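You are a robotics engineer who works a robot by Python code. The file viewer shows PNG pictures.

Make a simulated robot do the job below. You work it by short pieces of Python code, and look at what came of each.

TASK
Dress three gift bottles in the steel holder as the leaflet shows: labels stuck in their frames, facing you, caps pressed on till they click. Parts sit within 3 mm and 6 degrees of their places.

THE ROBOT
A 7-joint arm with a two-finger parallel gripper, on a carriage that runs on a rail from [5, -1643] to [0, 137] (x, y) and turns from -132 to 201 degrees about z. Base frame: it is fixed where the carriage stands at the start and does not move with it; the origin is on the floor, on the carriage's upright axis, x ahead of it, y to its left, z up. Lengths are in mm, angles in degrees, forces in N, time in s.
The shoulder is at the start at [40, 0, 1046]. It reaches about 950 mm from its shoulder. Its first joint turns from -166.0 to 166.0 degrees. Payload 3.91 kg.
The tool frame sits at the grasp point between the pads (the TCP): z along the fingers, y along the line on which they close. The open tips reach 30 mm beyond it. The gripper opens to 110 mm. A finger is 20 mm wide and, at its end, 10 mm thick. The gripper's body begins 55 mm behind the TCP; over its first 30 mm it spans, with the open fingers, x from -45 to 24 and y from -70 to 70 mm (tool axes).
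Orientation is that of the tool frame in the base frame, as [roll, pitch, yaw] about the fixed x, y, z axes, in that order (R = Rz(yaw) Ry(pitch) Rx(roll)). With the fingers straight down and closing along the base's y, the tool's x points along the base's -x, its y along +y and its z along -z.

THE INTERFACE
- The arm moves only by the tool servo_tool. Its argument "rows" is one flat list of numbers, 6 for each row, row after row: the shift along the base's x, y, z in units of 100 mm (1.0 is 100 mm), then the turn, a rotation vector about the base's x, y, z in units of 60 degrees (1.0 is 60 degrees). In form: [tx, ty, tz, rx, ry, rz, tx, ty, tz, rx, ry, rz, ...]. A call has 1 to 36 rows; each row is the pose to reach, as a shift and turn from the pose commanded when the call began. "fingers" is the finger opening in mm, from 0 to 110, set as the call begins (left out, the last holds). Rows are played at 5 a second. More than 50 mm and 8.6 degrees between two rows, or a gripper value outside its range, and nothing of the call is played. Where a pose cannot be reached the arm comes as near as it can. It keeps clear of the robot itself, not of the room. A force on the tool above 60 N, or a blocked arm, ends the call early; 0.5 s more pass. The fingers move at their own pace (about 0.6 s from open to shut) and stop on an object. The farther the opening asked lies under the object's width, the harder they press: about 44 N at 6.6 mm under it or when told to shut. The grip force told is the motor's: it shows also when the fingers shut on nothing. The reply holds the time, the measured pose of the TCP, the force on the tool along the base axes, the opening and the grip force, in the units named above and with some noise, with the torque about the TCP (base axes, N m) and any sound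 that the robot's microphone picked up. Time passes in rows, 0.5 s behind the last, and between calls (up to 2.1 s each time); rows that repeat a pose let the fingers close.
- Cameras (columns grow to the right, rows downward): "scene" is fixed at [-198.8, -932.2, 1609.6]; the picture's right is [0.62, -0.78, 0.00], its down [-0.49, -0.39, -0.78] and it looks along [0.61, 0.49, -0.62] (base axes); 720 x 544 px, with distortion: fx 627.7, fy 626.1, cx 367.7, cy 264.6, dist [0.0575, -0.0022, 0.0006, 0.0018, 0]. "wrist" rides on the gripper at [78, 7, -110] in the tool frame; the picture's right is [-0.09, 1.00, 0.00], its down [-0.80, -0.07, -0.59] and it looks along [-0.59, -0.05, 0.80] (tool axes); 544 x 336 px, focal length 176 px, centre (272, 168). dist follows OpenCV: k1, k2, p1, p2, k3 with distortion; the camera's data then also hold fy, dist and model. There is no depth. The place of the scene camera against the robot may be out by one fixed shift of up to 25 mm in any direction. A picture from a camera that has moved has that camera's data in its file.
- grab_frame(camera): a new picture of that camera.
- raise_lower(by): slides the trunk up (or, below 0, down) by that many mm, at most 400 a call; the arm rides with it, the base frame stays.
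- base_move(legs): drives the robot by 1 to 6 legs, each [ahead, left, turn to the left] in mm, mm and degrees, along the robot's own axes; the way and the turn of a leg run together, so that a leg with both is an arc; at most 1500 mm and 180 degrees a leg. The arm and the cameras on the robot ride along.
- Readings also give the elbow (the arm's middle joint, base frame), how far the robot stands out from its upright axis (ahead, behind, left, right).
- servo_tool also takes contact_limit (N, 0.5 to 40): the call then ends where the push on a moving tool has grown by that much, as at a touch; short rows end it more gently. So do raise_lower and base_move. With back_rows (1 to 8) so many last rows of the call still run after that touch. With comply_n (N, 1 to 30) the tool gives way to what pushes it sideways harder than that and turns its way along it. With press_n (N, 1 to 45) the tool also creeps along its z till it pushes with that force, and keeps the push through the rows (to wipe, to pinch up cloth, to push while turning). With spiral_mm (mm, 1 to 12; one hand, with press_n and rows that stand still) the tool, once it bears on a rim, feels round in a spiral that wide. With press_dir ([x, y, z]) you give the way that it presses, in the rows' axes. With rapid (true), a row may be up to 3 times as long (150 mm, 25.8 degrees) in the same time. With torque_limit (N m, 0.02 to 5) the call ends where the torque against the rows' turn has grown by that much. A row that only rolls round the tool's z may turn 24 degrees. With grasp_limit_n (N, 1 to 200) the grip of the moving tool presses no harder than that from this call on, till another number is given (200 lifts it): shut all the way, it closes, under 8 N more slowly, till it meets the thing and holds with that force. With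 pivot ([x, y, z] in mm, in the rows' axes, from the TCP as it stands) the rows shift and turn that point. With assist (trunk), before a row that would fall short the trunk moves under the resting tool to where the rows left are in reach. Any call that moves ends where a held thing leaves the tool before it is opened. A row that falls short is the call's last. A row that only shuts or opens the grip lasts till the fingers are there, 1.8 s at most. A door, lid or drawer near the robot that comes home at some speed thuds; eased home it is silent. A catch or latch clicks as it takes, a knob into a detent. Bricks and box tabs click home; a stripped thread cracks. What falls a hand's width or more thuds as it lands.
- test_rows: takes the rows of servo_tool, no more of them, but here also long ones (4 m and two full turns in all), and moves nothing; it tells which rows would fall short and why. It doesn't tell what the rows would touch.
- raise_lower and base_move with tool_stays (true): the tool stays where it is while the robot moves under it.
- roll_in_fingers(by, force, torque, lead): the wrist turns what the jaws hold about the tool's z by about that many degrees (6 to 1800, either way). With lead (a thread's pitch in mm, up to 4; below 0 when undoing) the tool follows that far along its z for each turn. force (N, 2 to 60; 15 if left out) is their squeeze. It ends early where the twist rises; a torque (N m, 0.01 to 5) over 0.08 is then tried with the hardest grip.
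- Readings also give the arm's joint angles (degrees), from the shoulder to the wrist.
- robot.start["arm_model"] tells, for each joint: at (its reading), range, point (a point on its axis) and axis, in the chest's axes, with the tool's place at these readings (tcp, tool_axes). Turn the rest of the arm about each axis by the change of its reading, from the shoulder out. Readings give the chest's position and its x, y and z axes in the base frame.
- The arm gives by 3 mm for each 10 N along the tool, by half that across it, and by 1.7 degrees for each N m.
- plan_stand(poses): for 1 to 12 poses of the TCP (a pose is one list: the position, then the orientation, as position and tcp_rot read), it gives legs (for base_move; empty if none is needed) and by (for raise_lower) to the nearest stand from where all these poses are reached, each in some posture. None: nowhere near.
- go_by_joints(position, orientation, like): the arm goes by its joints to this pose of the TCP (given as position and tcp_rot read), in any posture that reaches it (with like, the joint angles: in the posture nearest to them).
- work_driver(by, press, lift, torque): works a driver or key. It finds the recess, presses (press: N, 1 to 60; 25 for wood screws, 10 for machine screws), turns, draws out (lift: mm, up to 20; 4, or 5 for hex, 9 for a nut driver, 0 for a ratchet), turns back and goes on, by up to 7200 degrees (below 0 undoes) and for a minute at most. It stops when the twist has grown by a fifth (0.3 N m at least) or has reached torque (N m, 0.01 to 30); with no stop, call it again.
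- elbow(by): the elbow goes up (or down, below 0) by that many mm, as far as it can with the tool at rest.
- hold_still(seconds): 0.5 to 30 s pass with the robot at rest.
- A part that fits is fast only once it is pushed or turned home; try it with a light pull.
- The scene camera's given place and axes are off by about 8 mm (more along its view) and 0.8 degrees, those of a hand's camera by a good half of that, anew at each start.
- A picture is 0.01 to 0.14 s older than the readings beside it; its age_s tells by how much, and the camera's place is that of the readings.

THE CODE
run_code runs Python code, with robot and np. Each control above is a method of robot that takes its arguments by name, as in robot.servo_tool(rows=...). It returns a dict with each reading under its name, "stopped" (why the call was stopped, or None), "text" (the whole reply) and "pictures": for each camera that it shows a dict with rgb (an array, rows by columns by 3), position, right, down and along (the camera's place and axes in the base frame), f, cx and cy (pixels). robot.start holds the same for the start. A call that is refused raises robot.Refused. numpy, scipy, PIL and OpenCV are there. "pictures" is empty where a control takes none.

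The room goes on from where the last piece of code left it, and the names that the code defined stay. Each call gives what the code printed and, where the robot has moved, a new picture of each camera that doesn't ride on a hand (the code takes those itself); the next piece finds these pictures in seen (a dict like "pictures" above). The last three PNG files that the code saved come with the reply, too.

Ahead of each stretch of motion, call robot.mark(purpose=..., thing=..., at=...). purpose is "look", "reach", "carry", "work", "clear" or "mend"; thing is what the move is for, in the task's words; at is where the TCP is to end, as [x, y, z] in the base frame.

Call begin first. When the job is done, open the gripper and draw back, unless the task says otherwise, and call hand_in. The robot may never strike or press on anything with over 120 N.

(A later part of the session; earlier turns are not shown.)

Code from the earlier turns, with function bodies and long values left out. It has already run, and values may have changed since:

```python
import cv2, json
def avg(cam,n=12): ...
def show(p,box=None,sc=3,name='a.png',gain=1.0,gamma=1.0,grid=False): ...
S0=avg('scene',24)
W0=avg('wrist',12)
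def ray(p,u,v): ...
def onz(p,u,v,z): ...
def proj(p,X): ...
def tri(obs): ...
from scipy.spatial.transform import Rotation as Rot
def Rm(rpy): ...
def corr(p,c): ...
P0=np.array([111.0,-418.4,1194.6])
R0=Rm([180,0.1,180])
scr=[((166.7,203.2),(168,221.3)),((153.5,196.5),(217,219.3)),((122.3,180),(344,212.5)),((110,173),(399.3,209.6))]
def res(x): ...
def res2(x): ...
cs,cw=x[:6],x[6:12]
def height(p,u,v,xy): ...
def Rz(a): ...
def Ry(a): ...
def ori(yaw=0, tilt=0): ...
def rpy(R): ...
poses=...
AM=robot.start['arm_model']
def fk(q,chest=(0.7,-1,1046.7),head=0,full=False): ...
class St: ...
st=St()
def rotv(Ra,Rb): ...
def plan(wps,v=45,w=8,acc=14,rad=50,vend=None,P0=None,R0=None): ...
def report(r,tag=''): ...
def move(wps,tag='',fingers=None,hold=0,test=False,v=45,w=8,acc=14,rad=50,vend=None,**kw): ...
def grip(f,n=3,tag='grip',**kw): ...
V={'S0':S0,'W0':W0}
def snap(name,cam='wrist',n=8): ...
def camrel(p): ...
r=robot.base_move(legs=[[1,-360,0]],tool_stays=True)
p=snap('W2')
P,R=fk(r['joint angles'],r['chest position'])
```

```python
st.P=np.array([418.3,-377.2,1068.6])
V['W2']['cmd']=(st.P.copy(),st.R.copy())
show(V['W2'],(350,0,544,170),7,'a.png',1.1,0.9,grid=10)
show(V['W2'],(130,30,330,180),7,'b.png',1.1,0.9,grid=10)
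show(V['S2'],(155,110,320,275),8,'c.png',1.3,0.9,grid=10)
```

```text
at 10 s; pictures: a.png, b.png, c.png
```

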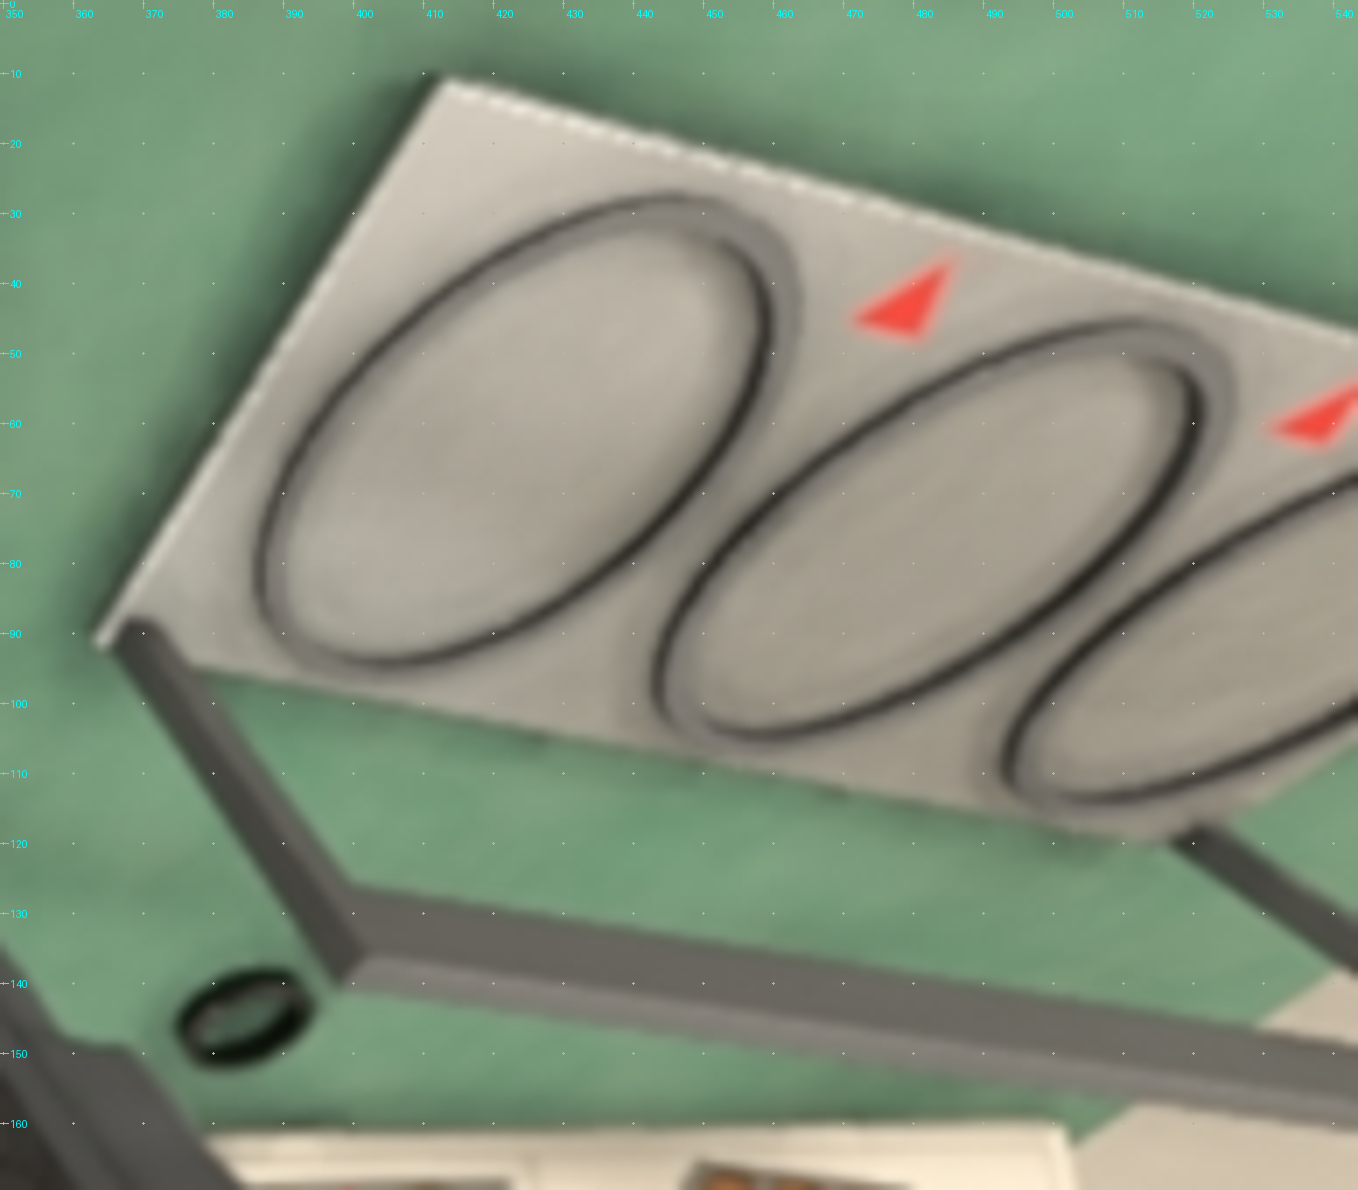

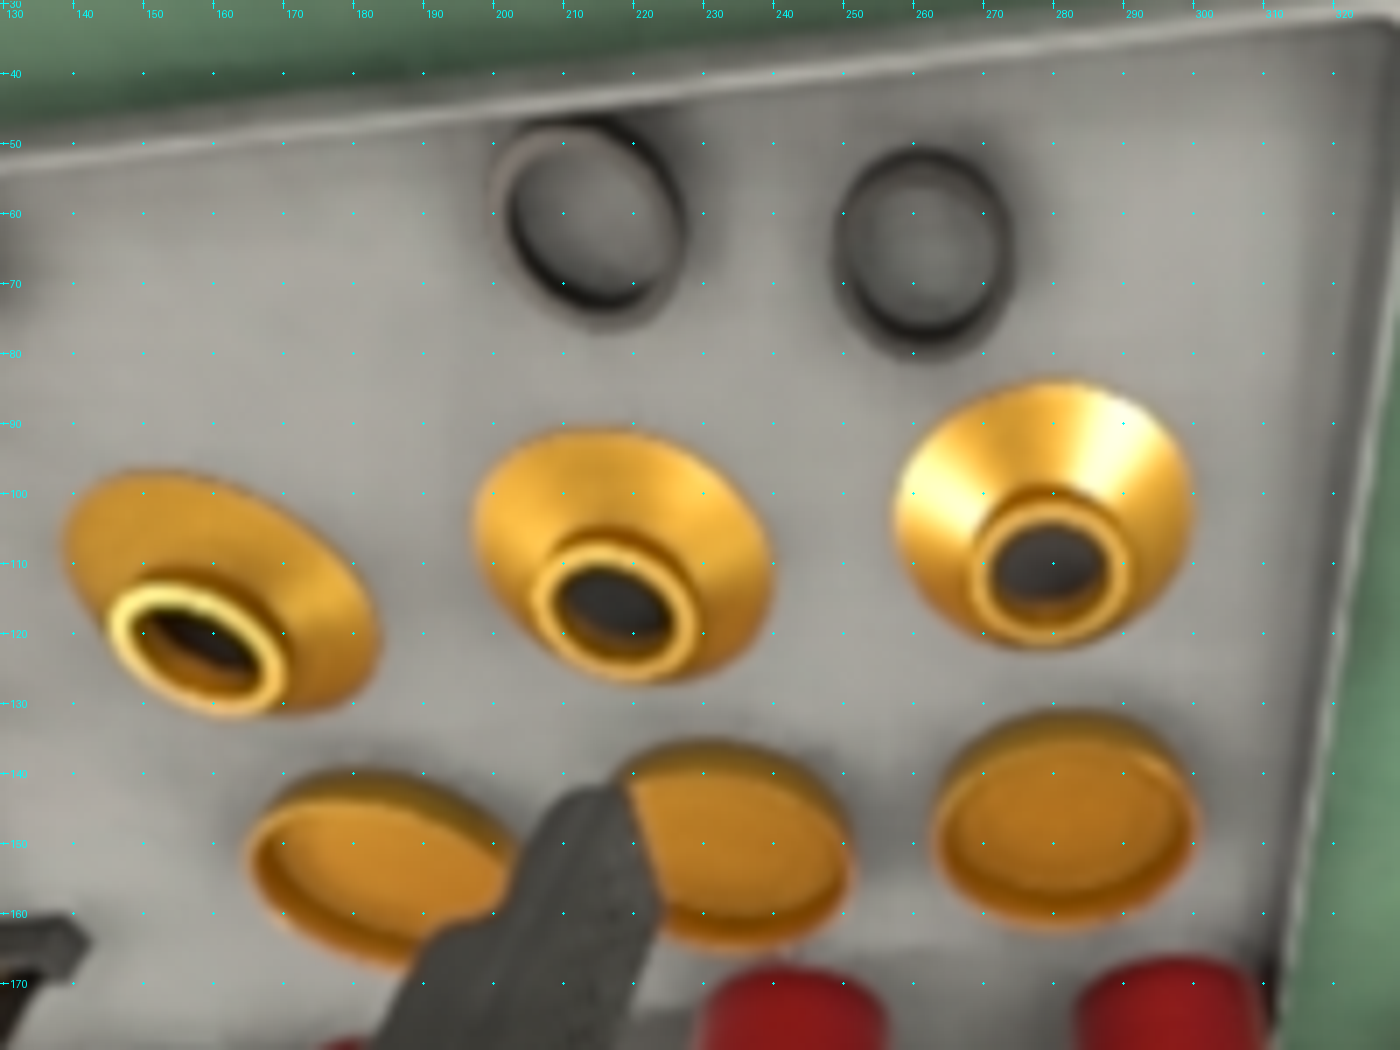

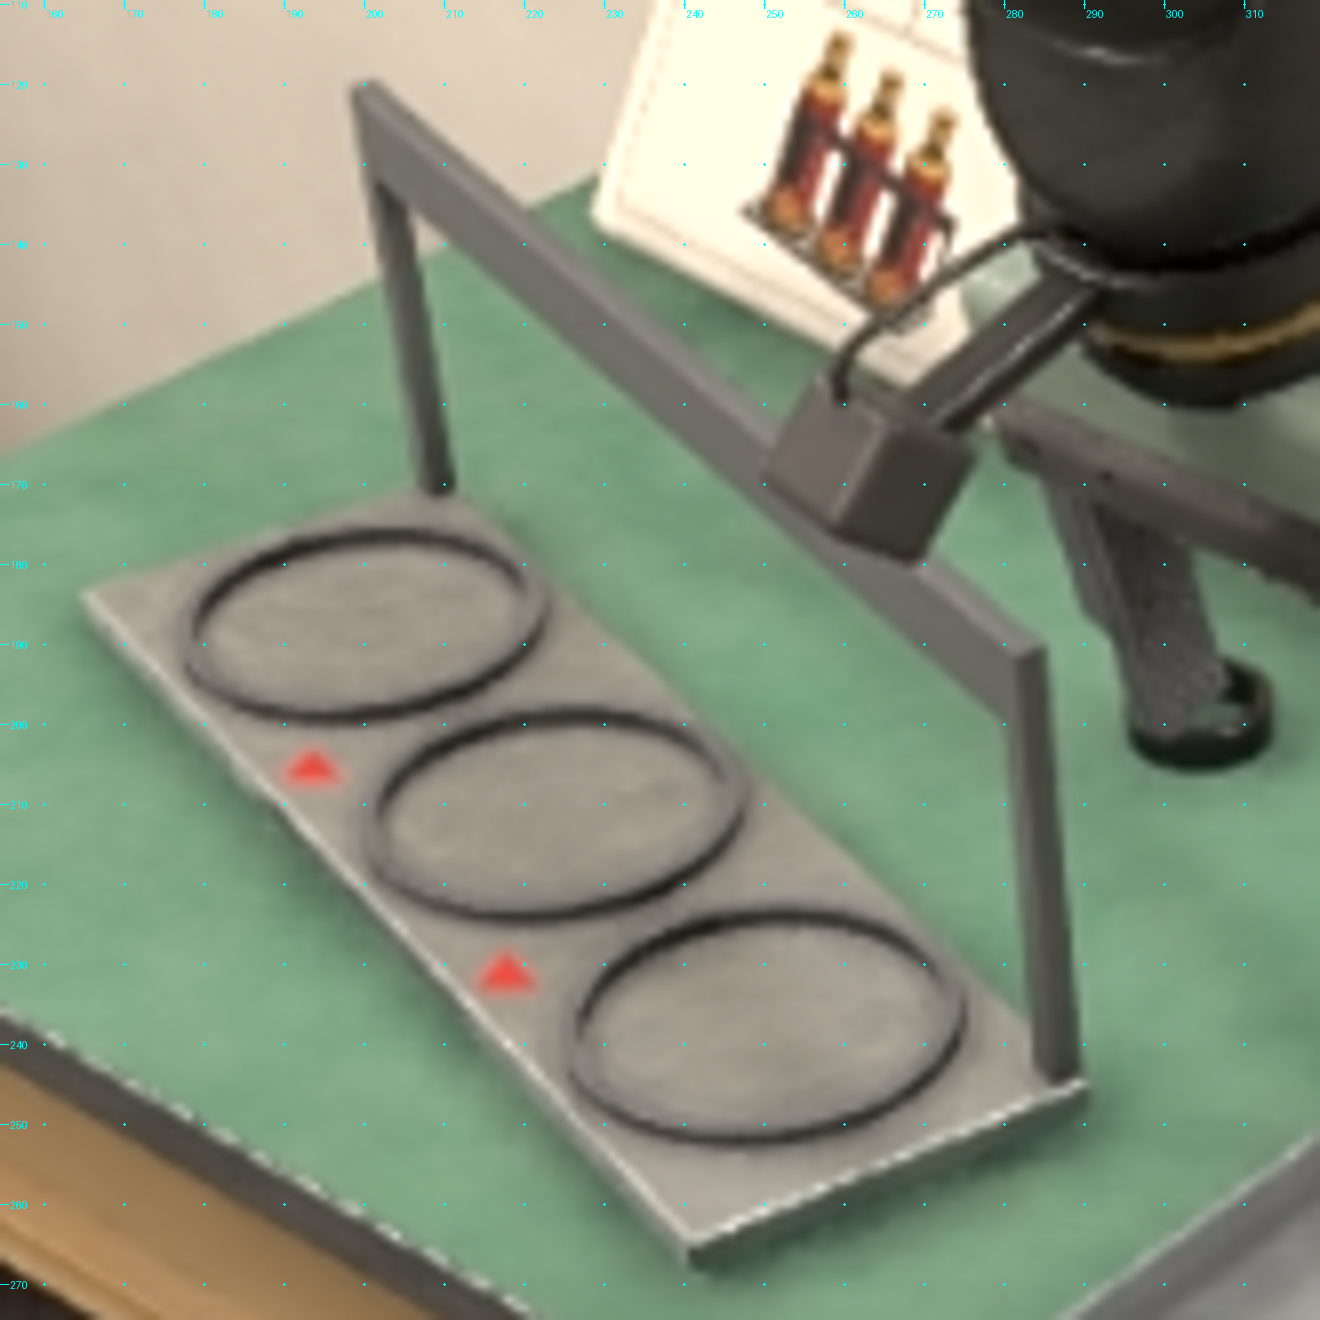

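```python
from scipy.ndimage import map_coordinates, gaussian_filter
from PIL import ImageDraw
HE_t=np.array([78,7,-110.]);HE_R=Rot.from_euler('zyx',[96.32,-36.31,3.78],degrees=True).as_matrix()
PR={};PRI={};BL={}
def par(n,v,s=None,mean=None):
    PR[n]=np.atleast_1d(np.array(v,float))
    if s is not None: PRI[n]=(PR[n].copy() if mean is None else np.atleast_1d(np.array(mean,float)),np.broadcast_to(np.array(s,float),PR[n].shape).copy())
def rv(a): return cv2.Rodrigues(np.radians(np.array(a,float)))[0]
def toolpose(v):
    P,R=V[v]['read'];d=PR['v_'+v];return P+d[:3],rv(d[3:])@R
Sn=corr(S0,np.zeros(6));SA=np.stack([Sn['right'],Sn['down'],Sn['along']],1)
def cam(v):
    p=V[v]
    if p['cam']=='scene':
        c=PR['cs'];B=SA@rv(c[3:]);return dict(position=S0['position']+SA@c[:3],right=B[:,0],down=B[:,1],along=B[:,2],f=S0['f'],fy=S0['fy'],cx=S0['cx']+PR['pp'][2],cy=S0['cy']+PR['pp'][3],dist=S0['dist'])
    P,R=toolpose(v);c=PR['cw'];B=R@HE_R@rv(c[3:])
    return dict(position=P+R@(HE_t+c[:3]),right=B[:,0],down=B[:,1],along=B[:,2],f=p['f'],cx=p['cx']+PR['pp'][0],cy=p['cy']+PR['pp'][1])
def cdeps(v): return ['cs','pp'] if V[v]['cam']=='scene' else ['cw','pp','v_'+v]
def addview(v,s=(1,1,1,.08,.08,.08)):
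    if 'v_'+v not in PR: par('v_'+v,np.zeros(6),s)
par('cs',cs,[15,15,15,.6,.6,.6],np.zeros(6));par('cw',np.r_[HE_R@cw[:3],cw[3:]],[3,3,3,.35,.35,.35],np.zeros(6));par('pp',[-.5,-.5,-.25,-.25],[.3,.3,.3,.3])
for v in ['W0','W1','W2']: addview(v)
def solve(free=None,blocks=None,it=6,verbose=True):
    bl=[(k,)+BL[k] for k in (blocks or BL)]
    if free is not None: bl=[b for b in bl if set(b[1])&set(free)]
    names=[n for n in PR if (free is None or n in free) and any(n in b[1] for b in bl)]
    off={};N=0
    for n in names: off[n]=N;N+=len(PR[n])
    for k in range(it):
        H=np.eye(N)*1e-7;g=np.zeros(N);cost=0
        for n in names:
            if n in PRI:
                m,s=PRI[n];i=off[n]+np.arange(len(s));H[i,i]+=1/s**2;g[i]+=(PR[n]-m)/s**2;cost+=np.sum(((PR[n]-m)/s)**2)
        for key,deps,fn,wt in bl:
            r=fn();J=[];idx=[]
            for n in dict.fromkeys(deps):
                if n not in off: continue
                for j in range(len(PR[n])):
                    PR[n][j]+=1e-3;J.append((fn()-r)/1e-3);PR[n][j]-=1e-3;idx.append(off[n]+j)
            J=np.array(J).T;w=wt/(1+(r/2)**2);H[np.ix_(idx,idx)]+=J.T@(J*w[:,None]);g[idx]+=J.T@(w*r);cost+=np.sum(w*r*r)
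        d=-np.linalg.solve(H,g)
        for n in names: PR[n]+=d[off[n]:off[n]+len(PR[n])]
        if np.abs(d).max()<0.01: break
    C=np.sqrt(np.diag(np.linalg.inv(H)));global SD
    SD={n:C[off[n]:off[n]+len(PR[n])] for n in names}
    if verbose: print('cost',round(cost,1),'step',np.abs(d).max().round(3))
def pr(*ns):
    for n in ns: print(n,PR[n].round(2),'+-',SD[n].round(2) if n in SD else '')
def addpt(key,v,deps,Xf,uv,s=0.5):
    uv=np.array(uv,float);BL[key+'@'+v]=(cdeps(v)+deps,lambda:(proj(cam(v),Xf())[0]-uv)/s,1.0)
EP={}
def addcurve(key,v,deps,curve,ts,mode='edge',rng=2.5,s=0.3,thr=6,feat=None,neff=12,mask=None,bias=None):
    # curve(ts)->Nx3 ; normal = left-hand normal in image, oriented by 'out' if curve is closed
    c=cam(v);ts=np.array(ts,float);U=proj(c,curve(ts));T=proj(c,curve(ts+1e-3))-U;T/=np.linalg.norm(T,axis=1)[:,None];Nn=np.c_[-T[:,1],T[:,0]]
    img=V[v]['rgb'];ok=(U[:,0]>3)&(U[:,1]>3)&(U[:,0]<img.shape[1]-4)&(U[:,1]<img.shape[0]-4)
    if mask is not None: ok&=mask(U)
    ts,U,Nn,T=ts[ok],U[ok],Nn[ok],T[ok]
    BL.pop(key+'@'+v,None);EP.pop(key+'@'+v,None)
    if len(ts)<3: return 0
    o=np.arange(-rng-1.5,rng+1.51,.1);G=U[:,None]+o[None,:,None]*Nn[:,None]
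    ch=[img[...,i] for i in range(3)] if feat is None else [feat(img)]
    prof=np.stack([np.mean([map_coordinates(a,[G[...,1]+e*T[:,1:2],G[...,0]+e*T[:,0:1]],order=3,mode='nearest') for e in(-.7,0,.7)],0) for a in ch],-1)
    prof=gaussian_filter(prof,(0,4,0))
    g=np.gradient(prof,.1,axis=1)
    sc={'edge':lambda:np.sqrt((g**2).mean(-1)),'up':lambda:g.mean(-1),'dn':lambda:-g.mean(-1),'dark':lambda:np.gradient(g,.1,axis=1).mean(-1),'bright':lambda:-np.gradient(g,.1,axis=1).mean(-1)}[mode]()
    m=np.abs(o)<=rng;sc=sc[:,m];oo=o[m];j=sc.argmax(1);ok=(j>0)&(j<len(oo)-1)&(sc.max(1)>thr)
    if ok.sum()<3: return 0
    Q=(U+oo[j][:,None]*Nn)[ok];ts=ts[ok];Nn=Nn[ok]
    if bias and bias not in PR: par(bias,0,0.25)
    BL[key+'@'+v]=(cdeps(v)+deps+([bias] if bias else []),lambda:(((proj(cam(v),curve(ts))-Q)*Nn).sum(1)+(PR[bias][0] if bias else 0))/s,min(1,neff/len(ts)))
    EP[key+'@'+v]=(v,Q,curve,ts);return len(ts)
def circ(f):
    def c(t):
        x,y,z,r=f();return np.c_[x+r*np.cos(t),y+r*np.sin(t),np.full(len(t),z)]
    return c
def arc(v,xy,side,half=80,n=30):
    c=cam(v)['position'];a=np.arctan2(c[1]-xy[1],c[0]-xy[0])+(np.pi if side=='far' else 0)
    return a+np.radians(np.linspace(-half,half,n))
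def seg(fa,fb): return lambda t:fa()[None]*(1-t[:,None])+fb()[None]*t[:,None]
def overlay(v,box=None,sc=3,name='a.png',gain=1.1,extra=[],edges=True):
    im=show(V[v],box,sc,name,gain,0.9,grid=20 if sc<6 else 10);d=ImageDraw.Draw(im);b=box or (0,0)
    f=lambda U:(U-np.array(b[:2])+.5)*sc
    if edges:
      for k,(vv,Q,curve,ts) in EP.items():
        if vv!=v: continue
        for x,y in f(Q): d.ellipse([x-1.5,y-1.5,x+1.5,y+1.5],fill=(255,0,255))
        for x,y in f(proj(cam(v),curve(ts))): d.ellipse([x-1,y-1,x+1,y+1],fill=(0,0,255))
    for X in extra:
        for x,y in f(proj(cam(v),X)): d.ellipse([x-1,y-1,x+1,y+1],fill=(0,255,0))
    im.save(name)
TT=np.linspace(0,2*np.pi,60,endpoint=False)
def C3(x,y,z,r): return circ(lambda:(x,y,z,r))(TT)
# holder: x,y,yaw,ztop ; dims: pitch, half length, front, back
par('H',[483,-23.5,-14,853]);par('Hd',[120,180,55,52]);par('Hr',[44,48,4],[5,5,1.5]);par('Ht',[-42,60])
def HP(a,b,h=0):
    x,y,t,z=PR['H'];t=np.radians(t);return np.array([x+a*np.cos(t)-b*np.sin(t),y+a*np.sin(t)+b*np.cos(t),z+h])
cor={'FR':lambda:HP(-PR['Hd'][2],-PR['Hd'][1]),'BR':lambda:HP(PR['Hd'][3],-PR['Hd'][1]),'FL':lambda:HP(-PR['Hd'][2],PR['Hd'][1]),'BL':lambda:HP(PR['Hd'][3],PR['Hd'][1])}
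for k,v,uv in [('FR','S2',(240.7,265)),('BR','S2',(290.3,245)),('FL','S2',(164.5,184)),('FR','W2',(413,10.5)),('BR','W2',(363.3,92)),('FL','W0',(453,182.5)),('BR','W0',(339.3,190))]:
    addpt('h'+k,v,['H','Hd'],cor[k],uv,0.8)
def redc(v,uv,R=9):
    a=V[v]['rgb'];u0,v0=int(uv[0]),int(uv[1]);s=a[v0-R:v0+R+1,max(0,u0-R-3):u0+R+4];w=np.clip(s[...,0]-s[...,1]-25,0,None);yy,xx=np.mgrid[:w.shape[0],:w.shape[1]]
    return (xx*w).sum()/w.sum()+max(0,u0-R-3),(yy*w).sum()/w.sum()+v0-R
for k,v,uv in [(-1,'S2',(218,231.5)),(1,'S2',(193.5,205.5)),(-1,'W2',(479,43)),(-1,'W1',(478,42)),(1,'W0',(418,180.5))]:
    addpt('tri%d'%k,v,['H','Ht'],lambda k=k:HP(PR['Ht'][0],k*PR['Ht'][1]),redc(v,uv),0.3)
# loose points
for k,obs in {'pour1':[('S2',(442.5,350)),('W0',(221.2,187.3))],'pour3':[('S2',(521.7,423.5)),('W0',(168.6,178.6))],'blk1':[('S0',(390.7,435)),('W0',(269.7,142.5))],'blk3':[('S0',(466.3,484)),('W0',(236,145.2))],
 'tc':[('S0',(88.5,197.7)),('W0',(507,145.5))],'railFR':[('S2',(281.5,191.5)),('W2',(402,136.3))],'railBR':[('S2',(285,190.3)),('W2',(398.3,140.3))],'railBL':[('S2',(201.3,119.3)),('W0',(459.3,233.5))]}.items():
    par(k,tri([(cam(v),*uv) for v,uv in obs])[0] if k!='tc' else [346,248,846])
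    for v,uv in obs: addpt(k,v,[k],lambda k=k:PR[k],uv,0.7)
par('scr',[22,25,45.7,-62.3],[1.5,9,9,9])
def scrp(i): s=PR['scr'];return np.array([s[0],[-s[2],-s[1],s[1],s[2]][i],s[3]])
def TP(v,t): P,R=toolpose(v);return P+R@np.array(t,float)
for i,(a,b) in enumerate(scr):
    addpt('scr%d'%i,'S0',['scr','v_W0'],lambda i=i:TP('W0',scrp(i)),a,0.4);addpt('scr%d'%i,'W0',['scr'],lambda i=i:TP('W0',scrp(i)),b,0.3)
for j,(t,a,b) in enumerate([((10,55,30),(135.5,235.5),(342.5,131)),((-10,55,30),(148.5,228.3),(339.3,152)),((10,-55,30),None,(213.3,142)),((-10,-55,30),None,(219,161)),((10,-65,30),(203,276),None),((-10,-65,30),(217.7,268.5),None)]):
    if a: addpt('tip%d'%j,'S0',['v_W0'],lambda t=t:TP('W0',t),a,1)
    if b: addpt('tip%d'%j,'W0',[],lambda t=t:TP('W0',t),b,1)
par('ztray',849);par('coned',[37,25,15.5],[5,5,5]);par('cod',[41,18],[5,5])
for i,(xy,s,w) in enumerate([((501,-367),(354.6,264),(279.6,111.4)),((502,-482),(405.6,289),(217.4,117)),((502,-597),(461.7,317.3),(157.7,122.3))]):
    par('cone%d'%i,xy)
    for v,uv in [('S2',s),('W2',w)]: addpt('conetop%d'%i,v,['cone%d'%i,'ztray','coned'],lambda i=i:np.r_[PR['cone%d'%i],PR['ztray']+PR['coned'][1]],uv,0.8)
for i,xy in enumerate([(608,-365),(607.5,-482),(610,-595.5)]): par('co%d'%i,xy)
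solve();pr('cs','cw','pp','H','Hd','Ht','scr','cone0','cone1','cone2','ztray','coned','tc','railFR','railBR','railBL','v_W0','v_W1','v_W2')
ex=[C3(*PR['cone%d'%i],PR['ztray'][0],37) for i in range(3)]+[C3(*PR['co%d'%i],PR['ztray'][0]+h,41) for i in range(3) for h in (0,18)]+[C3(*HP(0,k*120,2),44) for k in(-1,0,1)]
overlay('W2',(100,0,544,200),3,'a.png',extra=ex);overlay('S2',(160,160,530,360),4,'b.png',extra=ex)
```

```text
cost 24.9 step 0.054
cs [ 2.76 11.43 -2.75 -0.24  0.94  0.08] +- [3.18 2.47 4.07 0.16 0.18 0.17]
cw [ 0.96 -4.86  3.23 -0.22 -0.16 -0.18] +- [0.69 0.25 0.92 0.21 0.15 0.09]
pp [-0.51 -0.54 -0.27 -0.26] +- [0.29 0.29 0.3  0.3 ]
H [480.13 -34.47 -15.65 859.41] +- [1.52252e+03 4.26430e+02 2.80000e-01 2.74000e+00]
Hd [120.   180.05  53.03  55.43] +- [3.16228e+03 1.43000e+00 1.58110e+03 1.58111e+03]
Ht [-39.86  57.03] +- [1.58111e+03 6.90000e-01]
scr [ 21.67  25.31  46.06 -62.17] +- [0.59 0.25 0.44 0.72]
cone0 [ 500.5 -371.2] +- [2.2  1.67]
cone1 [ 501.14 -486.12] +- [2.12 1.68]
cone2 [ 500.99 -600.98] +- [2.06 1.95]
ztray [849.88] +- [5.46]
coned [37.  25.  15.5] +- [5. 5. 5.]
tc [343.59 236.78 854.1 ] +- [26.46 55.8  36.94]
railFR [ 478.05 -219.04  984.25] +- [10.61 10.32 10.46]
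railBR [ 487.66 -218.01  981.56] +- [10.54  9.87 10.05]
railBL [601.32 148.16 968.33] +- [11.63 14.09  8.51]
v_W0 [ 0.47 -0.37  0.32  0.01 -0.02 -0.01] +- [0.94 0.92 0.93 0.08 0.08 0.08]
v_W1 [-0.25 -0.24 -0.34 -0.02  0.01  0.01] +- [0.79 0.88 0.89 0.08 0.08 0.08]
v_W2 [-0.2   0.65  0.05  0.01  0.    0.  ] +- [0.79 0.86 0.87 0.07 0.08 0.08]
at 10 s; pictures: a.png, b.png
```

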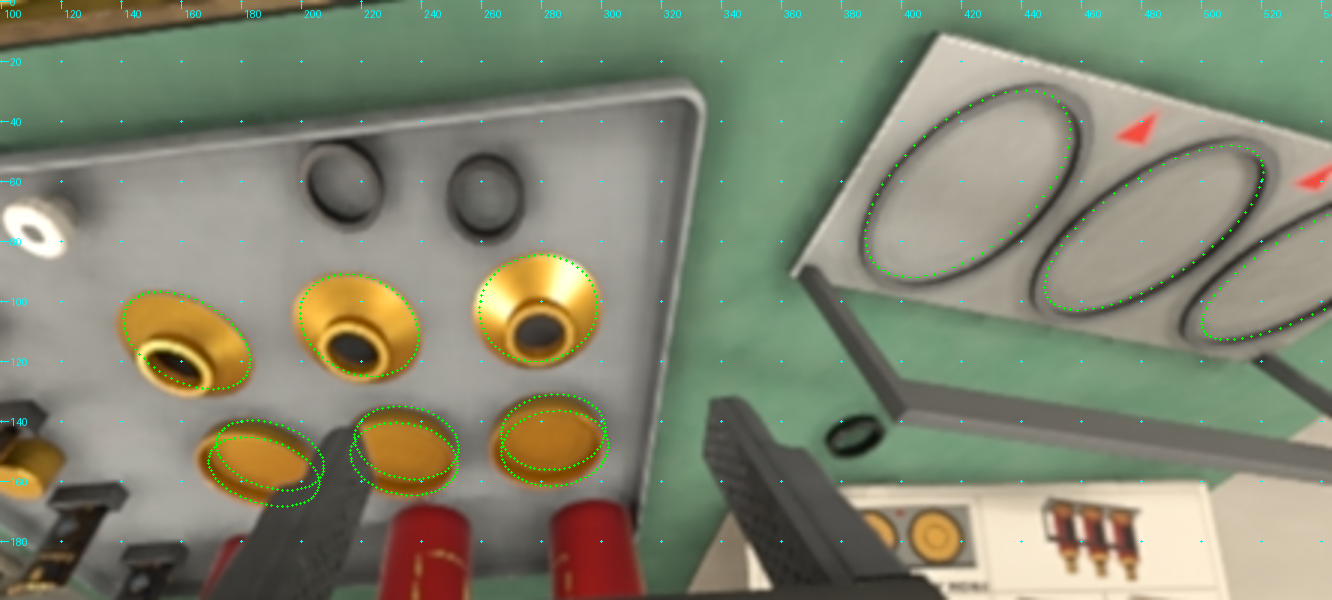

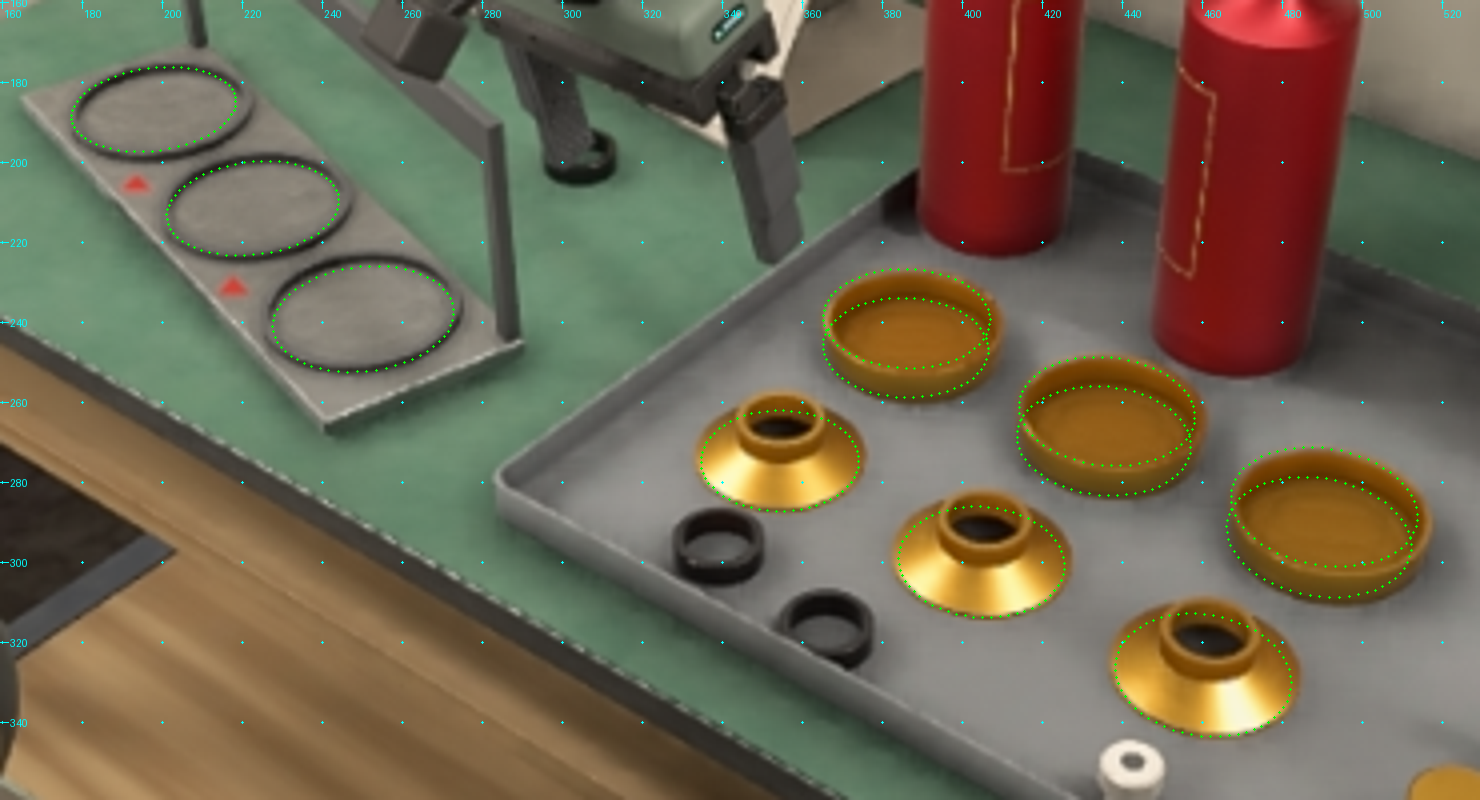

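```python
gold=lambda a:a[...,0]-a[...,2]
lum=lambda a:a@np.array([.3,.59,.11])
def fingermask(v):
    p=V[v]
    if p['cam']!='wrist': return None
    g=p.get('gap',110)/2;m=np.zeros((336,544),np.uint8);c=cam(v)
    for s in(-1,1):
        for pts in ([(x,s*y,z) for x in(-11,11) for y in(g-1,g+11) for z in(31,-55)],[(x,s*y,z) for x in(-11,11) for y in(g-1,g+17) for z in(10,-55)]):
            U=proj(c,[TP(v,t) for t in pts]);cv2.fillConvexPoly(m,cv2.convexHull(U.round().astype(np.int32)),1)
    cv2.fillConvexPoly(m,np.array([[160,205],[410,190],[470,240],[520,336],[70,336],[125,250]],np.int32),1)
    m=cv2.dilate(m,np.ones((5,5),np.uint8))
    return lambda U:m[np.clip(U[:,1].round().astype(int),0,335),np.clip(U[:,0].round().astype(int),0,543)]==0
def bz(v,k): return 'b_'+k+'_'+V[v]['cam']
def obs_cone(i,v,rng=2.5):
    n='cone%d'%i;m=fingermask(v)
    addcurve(n+'base',v,[n,'ztray','coned'],circ(lambda:(*PR[n],PR['ztray'][0]+.5,PR['coned'][0])),arc(v,PR[n],'near',110),'edge',rng,feat=gold,mask=m,bias=bz(v,'gold'))
    addcurve(n+'top',v,[n,'ztray','coned'],circ(lambda:(*PR[n],PR['ztray'][0]+PR['coned'][1],PR['coned'][2])),arc(v,PR[n],'near',170),'bright',rng,feat=lum,mask=m,thr=5)
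def obs_co(i,v,rng=2.5):
    n='co%d'%i;m=fingermask(v)
    addcurve(n+'base',v,[n,'ztray','cod'],circ(lambda:(*PR[n],PR['ztray'][0]+.5,PR['cod'][0])),arc(v,PR[n],'near',80),'edge',rng,feat=gold,mask=m,bias=bz(v,'gold'),neff=8)
    addcurve(n+'top',v,[n,'ztray','cod'],circ(lambda:(*PR[n],PR['ztray'][0]+PR['cod'][1],PR['cod'][0])),arc(v,PR[n],'far',85),'edge',rng,feat=gold,mask=m,bias=bz(v,'gold'),neff=8)
def obs_ring(k,v,rng=2.5,mask=None):
    m=mask or fingermask(v);xy=HP(0,k*PR['Hd'][0])
    addcurve('ring%dfar'%k,v,['H','Hd','Hr'],circ(lambda:(*HP(0,k*PR['Hd'][0],PR['Hr'][2]/2),PR['Hr'][0])),arc(v,xy,'far',65),'dark',rng,feat=lum,mask=m,thr=5,neff=8)
    addcurve('ring%dnear'%k,v,['H','Hd','Hr'],circ(lambda:(*HP(0,k*PR['Hd'][0],PR['Hr'][2]/2),PR['Hr'][1])),arc(v,xy,'near',65),'dark',rng,feat=lum,mask=m,thr=5,neff=8)
green=lambda a:a[...,1]-a[...,0]
par('tab',[348,0,852],[20,1,20]) # x at y=-350, slope deg, z
def tabp(y): return np.array([PR['tab'][0]+np.radians(PR['tab'][1])*(y+350),y,PR['tab'][2]])
PR['Hd'][0]=114.5;PR['Hr'][:2]=[45,48];PR['coned'][0]=39;PR['cod'][0]=42.5
for i in range(3): PR['co%d'%i]+=[0,-5]
for rng in (3,2,1.5):
    for v in ['S2','W2','W1']:
        for i in range(3): obs_cone(i,v,rng);obs_co(i,v,rng);obs_ring(i-1,v,rng)
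    solve(it=4)
pr('cs','cw','pp','H','Hd','Hr','Ht','scr','cone0','cone1','cone2','co0','co1','co2','ztray','coned','cod','tc','railFR','railBR','railBL','v_W0','v_W1','v_W2','b_gold_wrist','b_gold_scene')
overlay('W2',(100,0,544,200),3.3,'a.png');overlay('S2',(160,160,530,360),4,'b.png');show(V['S2'],(260,130,380,240),10,'c.png',1.5,0.8,grid=10)
```

```text
cost 210.1 step 0.093
cost 192.6 step 0.008
cost 179.3 step 0.004
cs [ 0.05 12.07 -0.93 -0.14  1.09 -0.05] +- [2.49 1.57 3.79 0.09 0.14 0.1 ]
cw [ 0.9  -4.91  3.78 -0.29 -0.17 -0.16] +- [0.57 0.21 0.79 0.13 0.11 0.09]
pp [-0.67 -0.57 -0.27 -0.26] +- [0.25 0.28 0.3  0.3 ]
H [481.76 -36.79 -15.61 861.24] +- [1.54 1.86 0.14 1.56]
Hd [114.37 179.36  54.71  53.21] +- [0.57 1.15 0.64 1.1 ]
Hr [44.59 48.85  5.15] +- [0.31 0.3  0.77]
Ht [-41.64  57.02] +- [0.28 0.52]
scr [ 21.9   25.15  45.76 -61.99] +- [0.52 0.23 0.39 0.68]
cone0 [ 500.89 -371.68] +- [1.24 0.88]
cone1 [ 501.57 -486.04] +- [1.24 1.  ]
cone2 [ 502.22 -600.54] +- [1.29 1.31]
co0 [ 606.32 -371.14] +- [1.6  1.06]
co1 [ 606.78 -485.76] +- [1.59 1.15]
co2 [ 607.16 -600.34] +- [1.63 1.43]
ztray [854.08] +- [1.45]
coned [40.   22.52 18.35] +- [0.3 0.2 0.1]
cod [42.54 18.5 ] +- [0.36 0.48]
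tc [352.94 253.12 842.78] +- [26.58 55.73 36.72]
railFR [ 475.18 -222.54  987.93] +- [9.9  9.59 9.66]
railBR [ 484.71 -221.45  985.25] +- [9.84 9.19 9.3 ]
railBL [601.71 147.39 968.97] +- [11.44 13.84  8.25]
v_W0 [ 0.28 -0.34  0.36 -0.02 -0.06 -0.04] +- [0.9  0.89 0.84 0.07 0.07 0.07]
v_W1 [-0.24  0.14 -0.83  0.    0.03 -0.01] +- [0.69 0.68 0.66 0.05 0.07 0.06]
v_W2 [-0.02  0.23  0.52  0.02  0.01  0.05] +- [0.69 0.68 0.66 0.05 0.06 0.06]
b_gold_wrist [-0.48] +- [0.13]
b_gold_scene [-0.13] +- [0.14]
at 10 s; pictures: a.png, b.png, c.png
```

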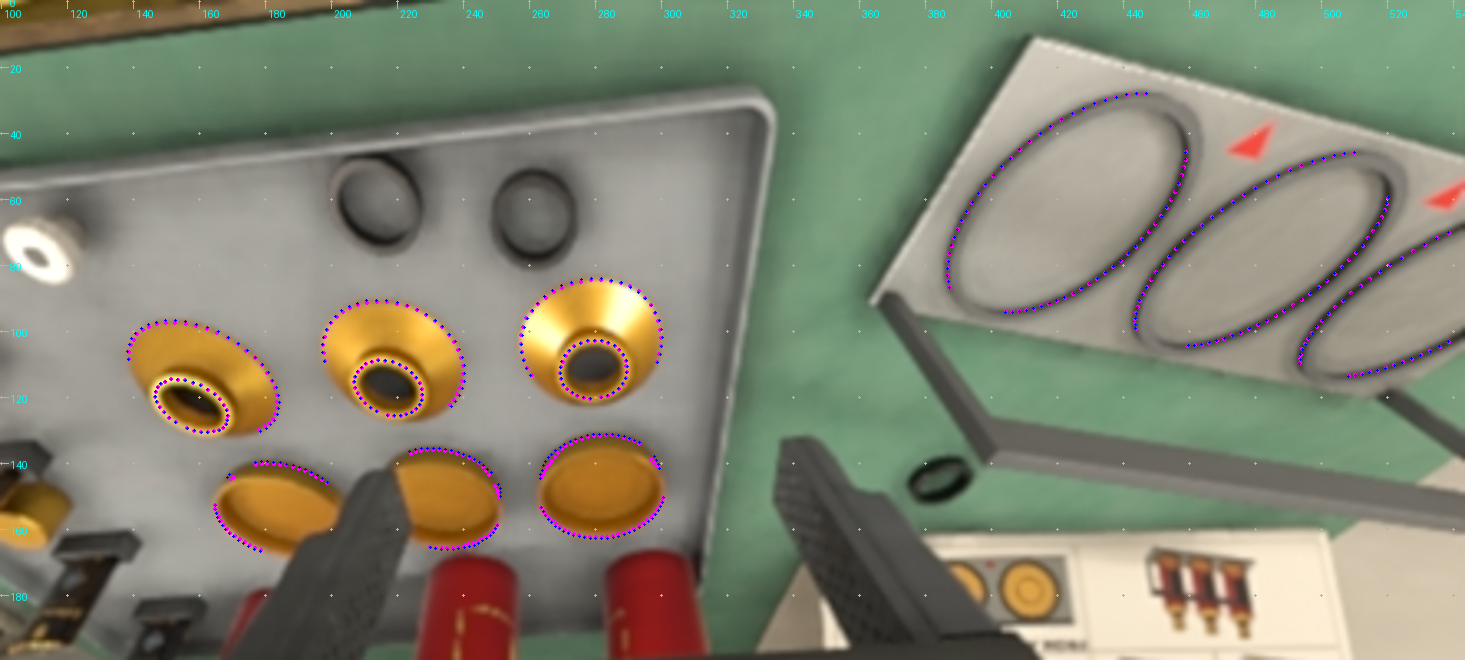

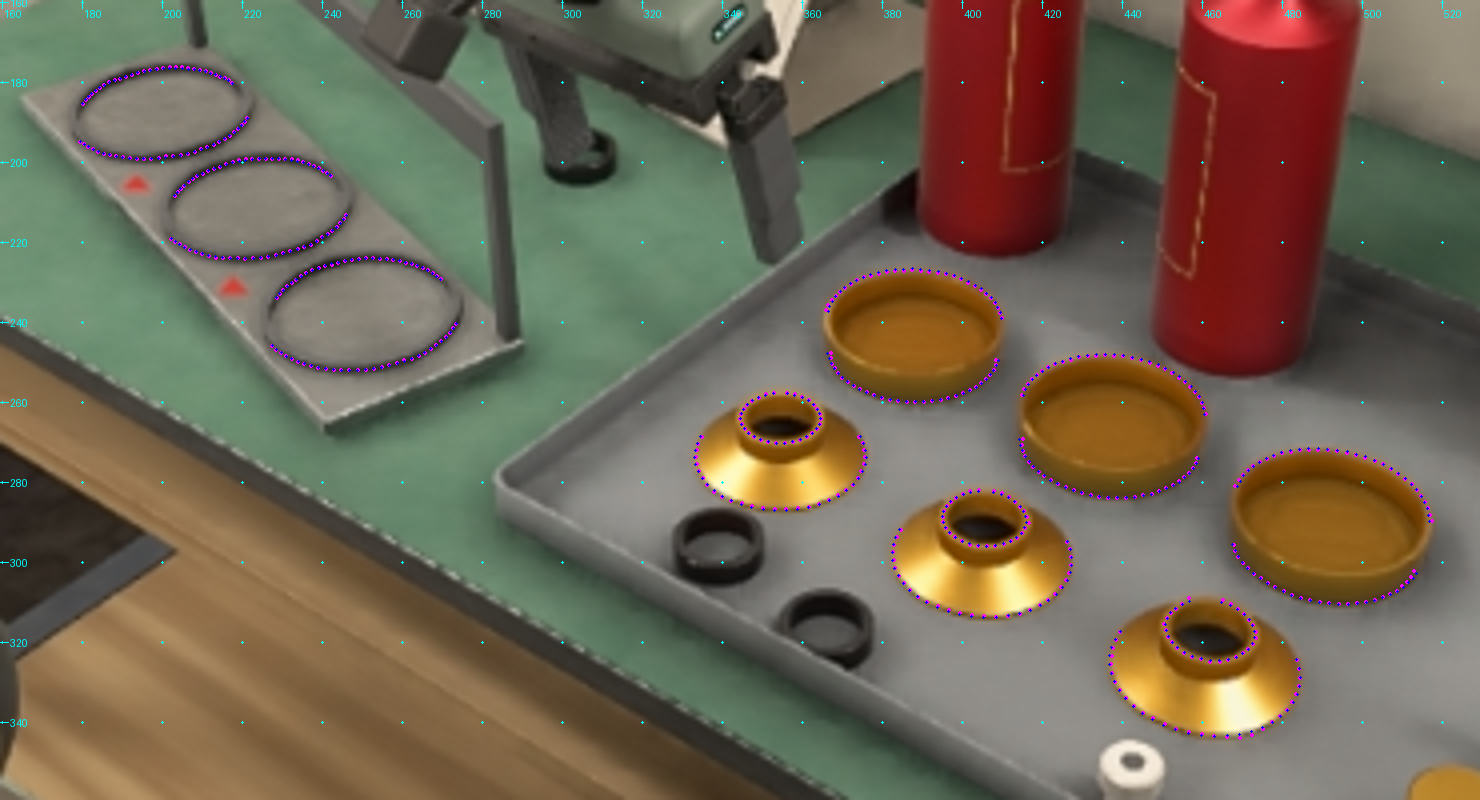

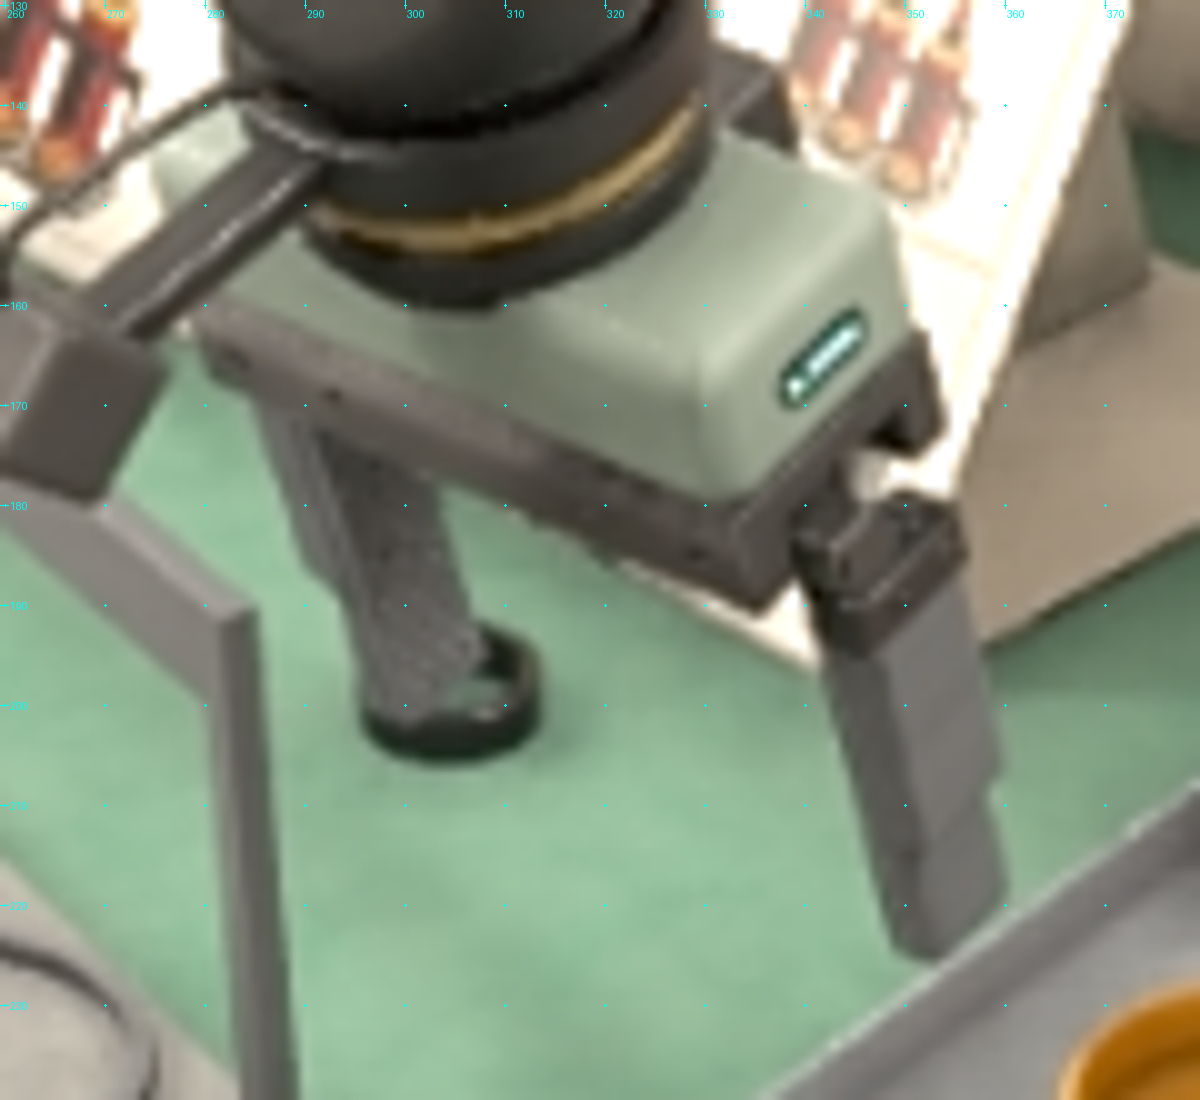

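```python
def tipP(tip,R): return np.array(tip,float)-30*R[:,2]
Rc=ori(0,12)
g=tipP([PR['co0'][0]+1,PR['co0'][1],PR['ztray'][0]+9],Rc)
robot.mark(purpose='reach',thing='first coaster',at=g.tolist())
move([([560,-372,1000],Rc),(g+[-4,0,38],Rc)],'pre co0',fingers=102)
p=snap('W3');addview('W3');snap('S3','scene',8)
for rng in (4,2,1.5):
    for i in range(2): obs_cone(i,'W3',rng);obs_co(i,'W3',rng)
    obs_ring(-1,'W3',rng)
    solve(it=3,free=['v_W3'] if rng==4 else None)
pr('cs','cw','pp','H','co0','co1','ztray','cod','v_W2','v_W3')
overlay('W3',None,2.6,'a.png')
```

```text
pre co0 t 12.5 pos [ 596.8 -370.6  932. ] d [-0.3  0.5  1.6] drot [-0.1   0.2  -0.02] F [-0.1, 0.1, -0.3] M [0.0, 0.02, -0.01] gap 101.8 gf 0.0 q [-2.5, 30.9, -4.6, 102.8, 4.1, 34.5, -4.2] chest [0.2, -362.5, 1046.2]   ["joints allow a turn about the tool's z of: [220.0, -220.0]"]
cost 141.8 step 0.081
cost 265.2 step 0.669
cost 254.0 step 0.037
cs [ 1.660e+00  1.138e+01 -1.390e+00 -1.900e-01  9.900e-01  1.000e-02] +- [2.29 1.48 2.98 0.08 0.12 0.09]
cw [ 0.78 -4.94  3.46 -0.19 -0.16 -0.16] +- [0.55 0.19 0.76 0.12 0.1  0.08]
pp [-0.73 -0.54 -0.27 -0.25] +- [0.23 0.27 0.3  0.3 ]
H [481.3  -36.23 -15.6  861.17] +- [1.29 1.45 0.13 1.29]
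co0 [ 605.88 -370.85] +- [1.11 0.78]
co1 [ 606.36 -485.29] +- [1.11 0.85]
ztray [853.82] +- [1.07]
cod [43.66 18.14] +- [0.21 0.34]
v_W2 [-0.07  0.26  0.58  0.03  0.04  0.04] +- [0.56 0.57 0.57 0.05 0.06 0.05]
v_W3 [-0.16 -0.09 -0.34 -0.03 -0.04  0.  ] +- [0.75 0.68 0.68 0.07 0.07 0.06]
at 12 s; pictures: scene, a.png
```

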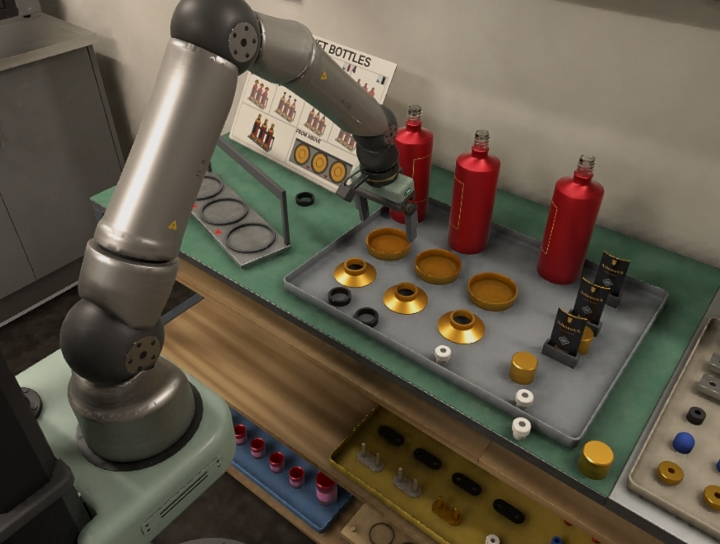

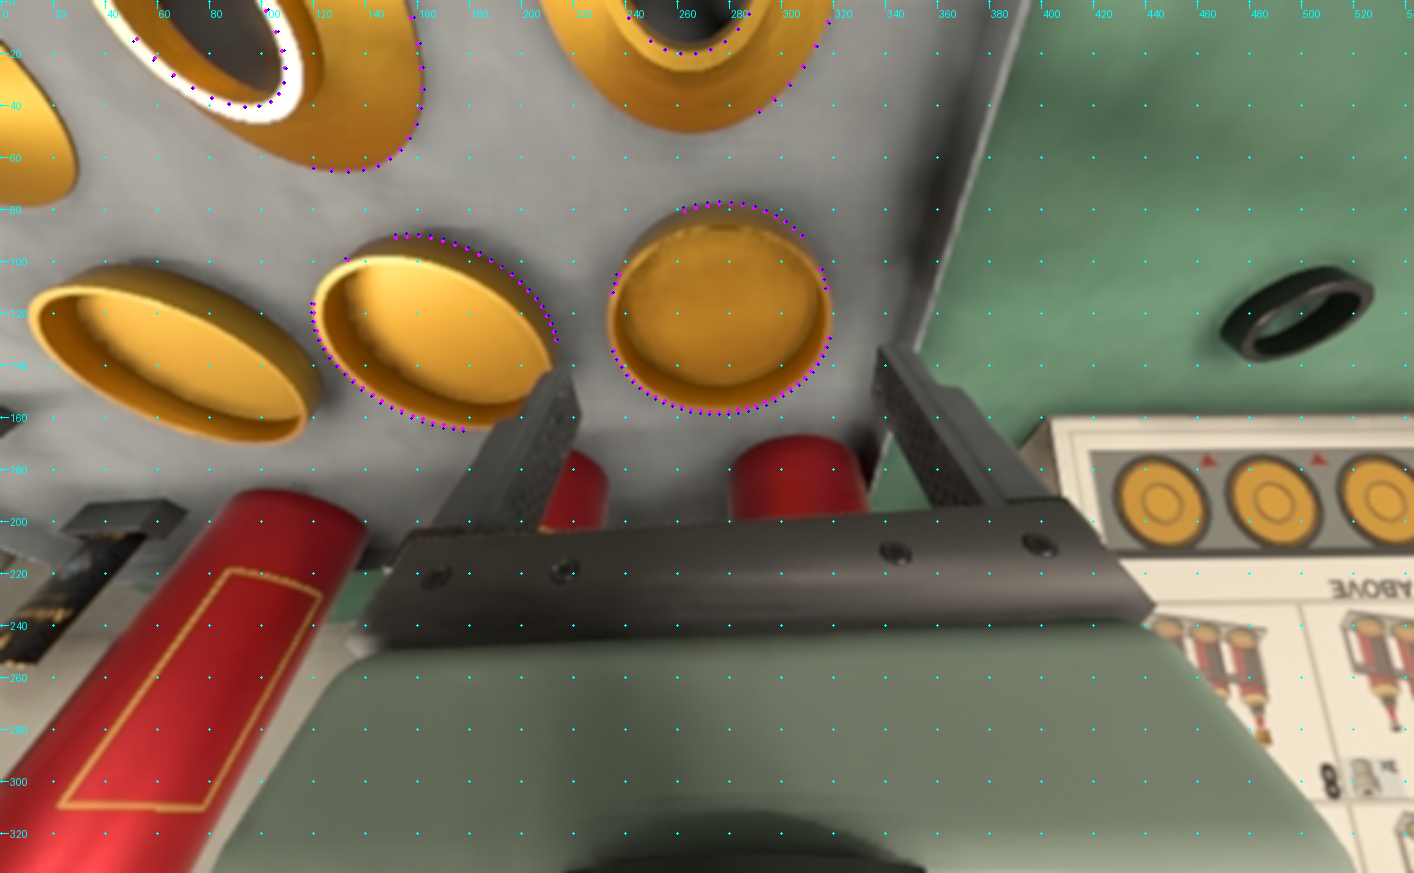

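```python
def rebase(v): st.P,st.R=toolpose(v);st.P=st.P.copy()
for k in ['cone0top@W3','cone1top@W3']: BL.pop(k,None);EP.pop(k,None)
solve(it=2);pr('co0','ztray','cod','v_W3')
rebase('W3')
g=tipP([PR['co0'][0]+1,PR['co0'][1],PR['ztray'][0]+9],Rc)
move([(g,Rc)],'down',v=20)
r=grip(0,1,grasp_limit_n=25)
p=snap('W4');addview('W4');show(p,(130,30,430,230),4.5,'a.png',1.1,0.9,grid=20)
```

```text
cost 220.2 step 0.231
co0 [ 606.08 -370.75] +- [1.12 0.78]
ztray [853.78] +- [1.08]
cod [43.57 18.2 ] +- [0.22 0.34]
v_W3 [-0.17 -0.16 -0.24  0.01 -0.09 -0.01] +- [0.75 0.68 0.68 0.07 0.08 0.06]
down t 13.7 pos [ 601.1 -371.3  891.4] d [ 0.3 -0.6 -0.7] drot [-0.1   0.2  -0.02] F [0.3, -0.6, 0.2] M [0.02, -0.01, 0.0] gap 101.8 gf 0.0 q [-2.2, 35.2, -4.0, 103.2, 4.5, 29.9, -4.5] chest [0.2, -362.5, 1046.2]   ["joints allow a turn about the tool's z of: [220.0, -220.0]"]
grip t 14.9 pos [ 601.  -371.3  891.5] d [ 0.2 -0.6 -0.6] drot [-0.1   0.1  -0.02] F [-0.1, -0.3, 0.7] M [0.01, -0.02, 0.0] gap 86.6 gf 25.5 q [-2.1, 35.1, -4.0, 103.2, 4.6, 29.8, -4.5] chest [0.2, -362.5, 1046.2]   ['mean force: [0.04, -0.04, 0.24]', "joints allow a turn about the tool's z of: [220.0, -220.0]"]
at 15 s; pictures: scene, a.png
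```

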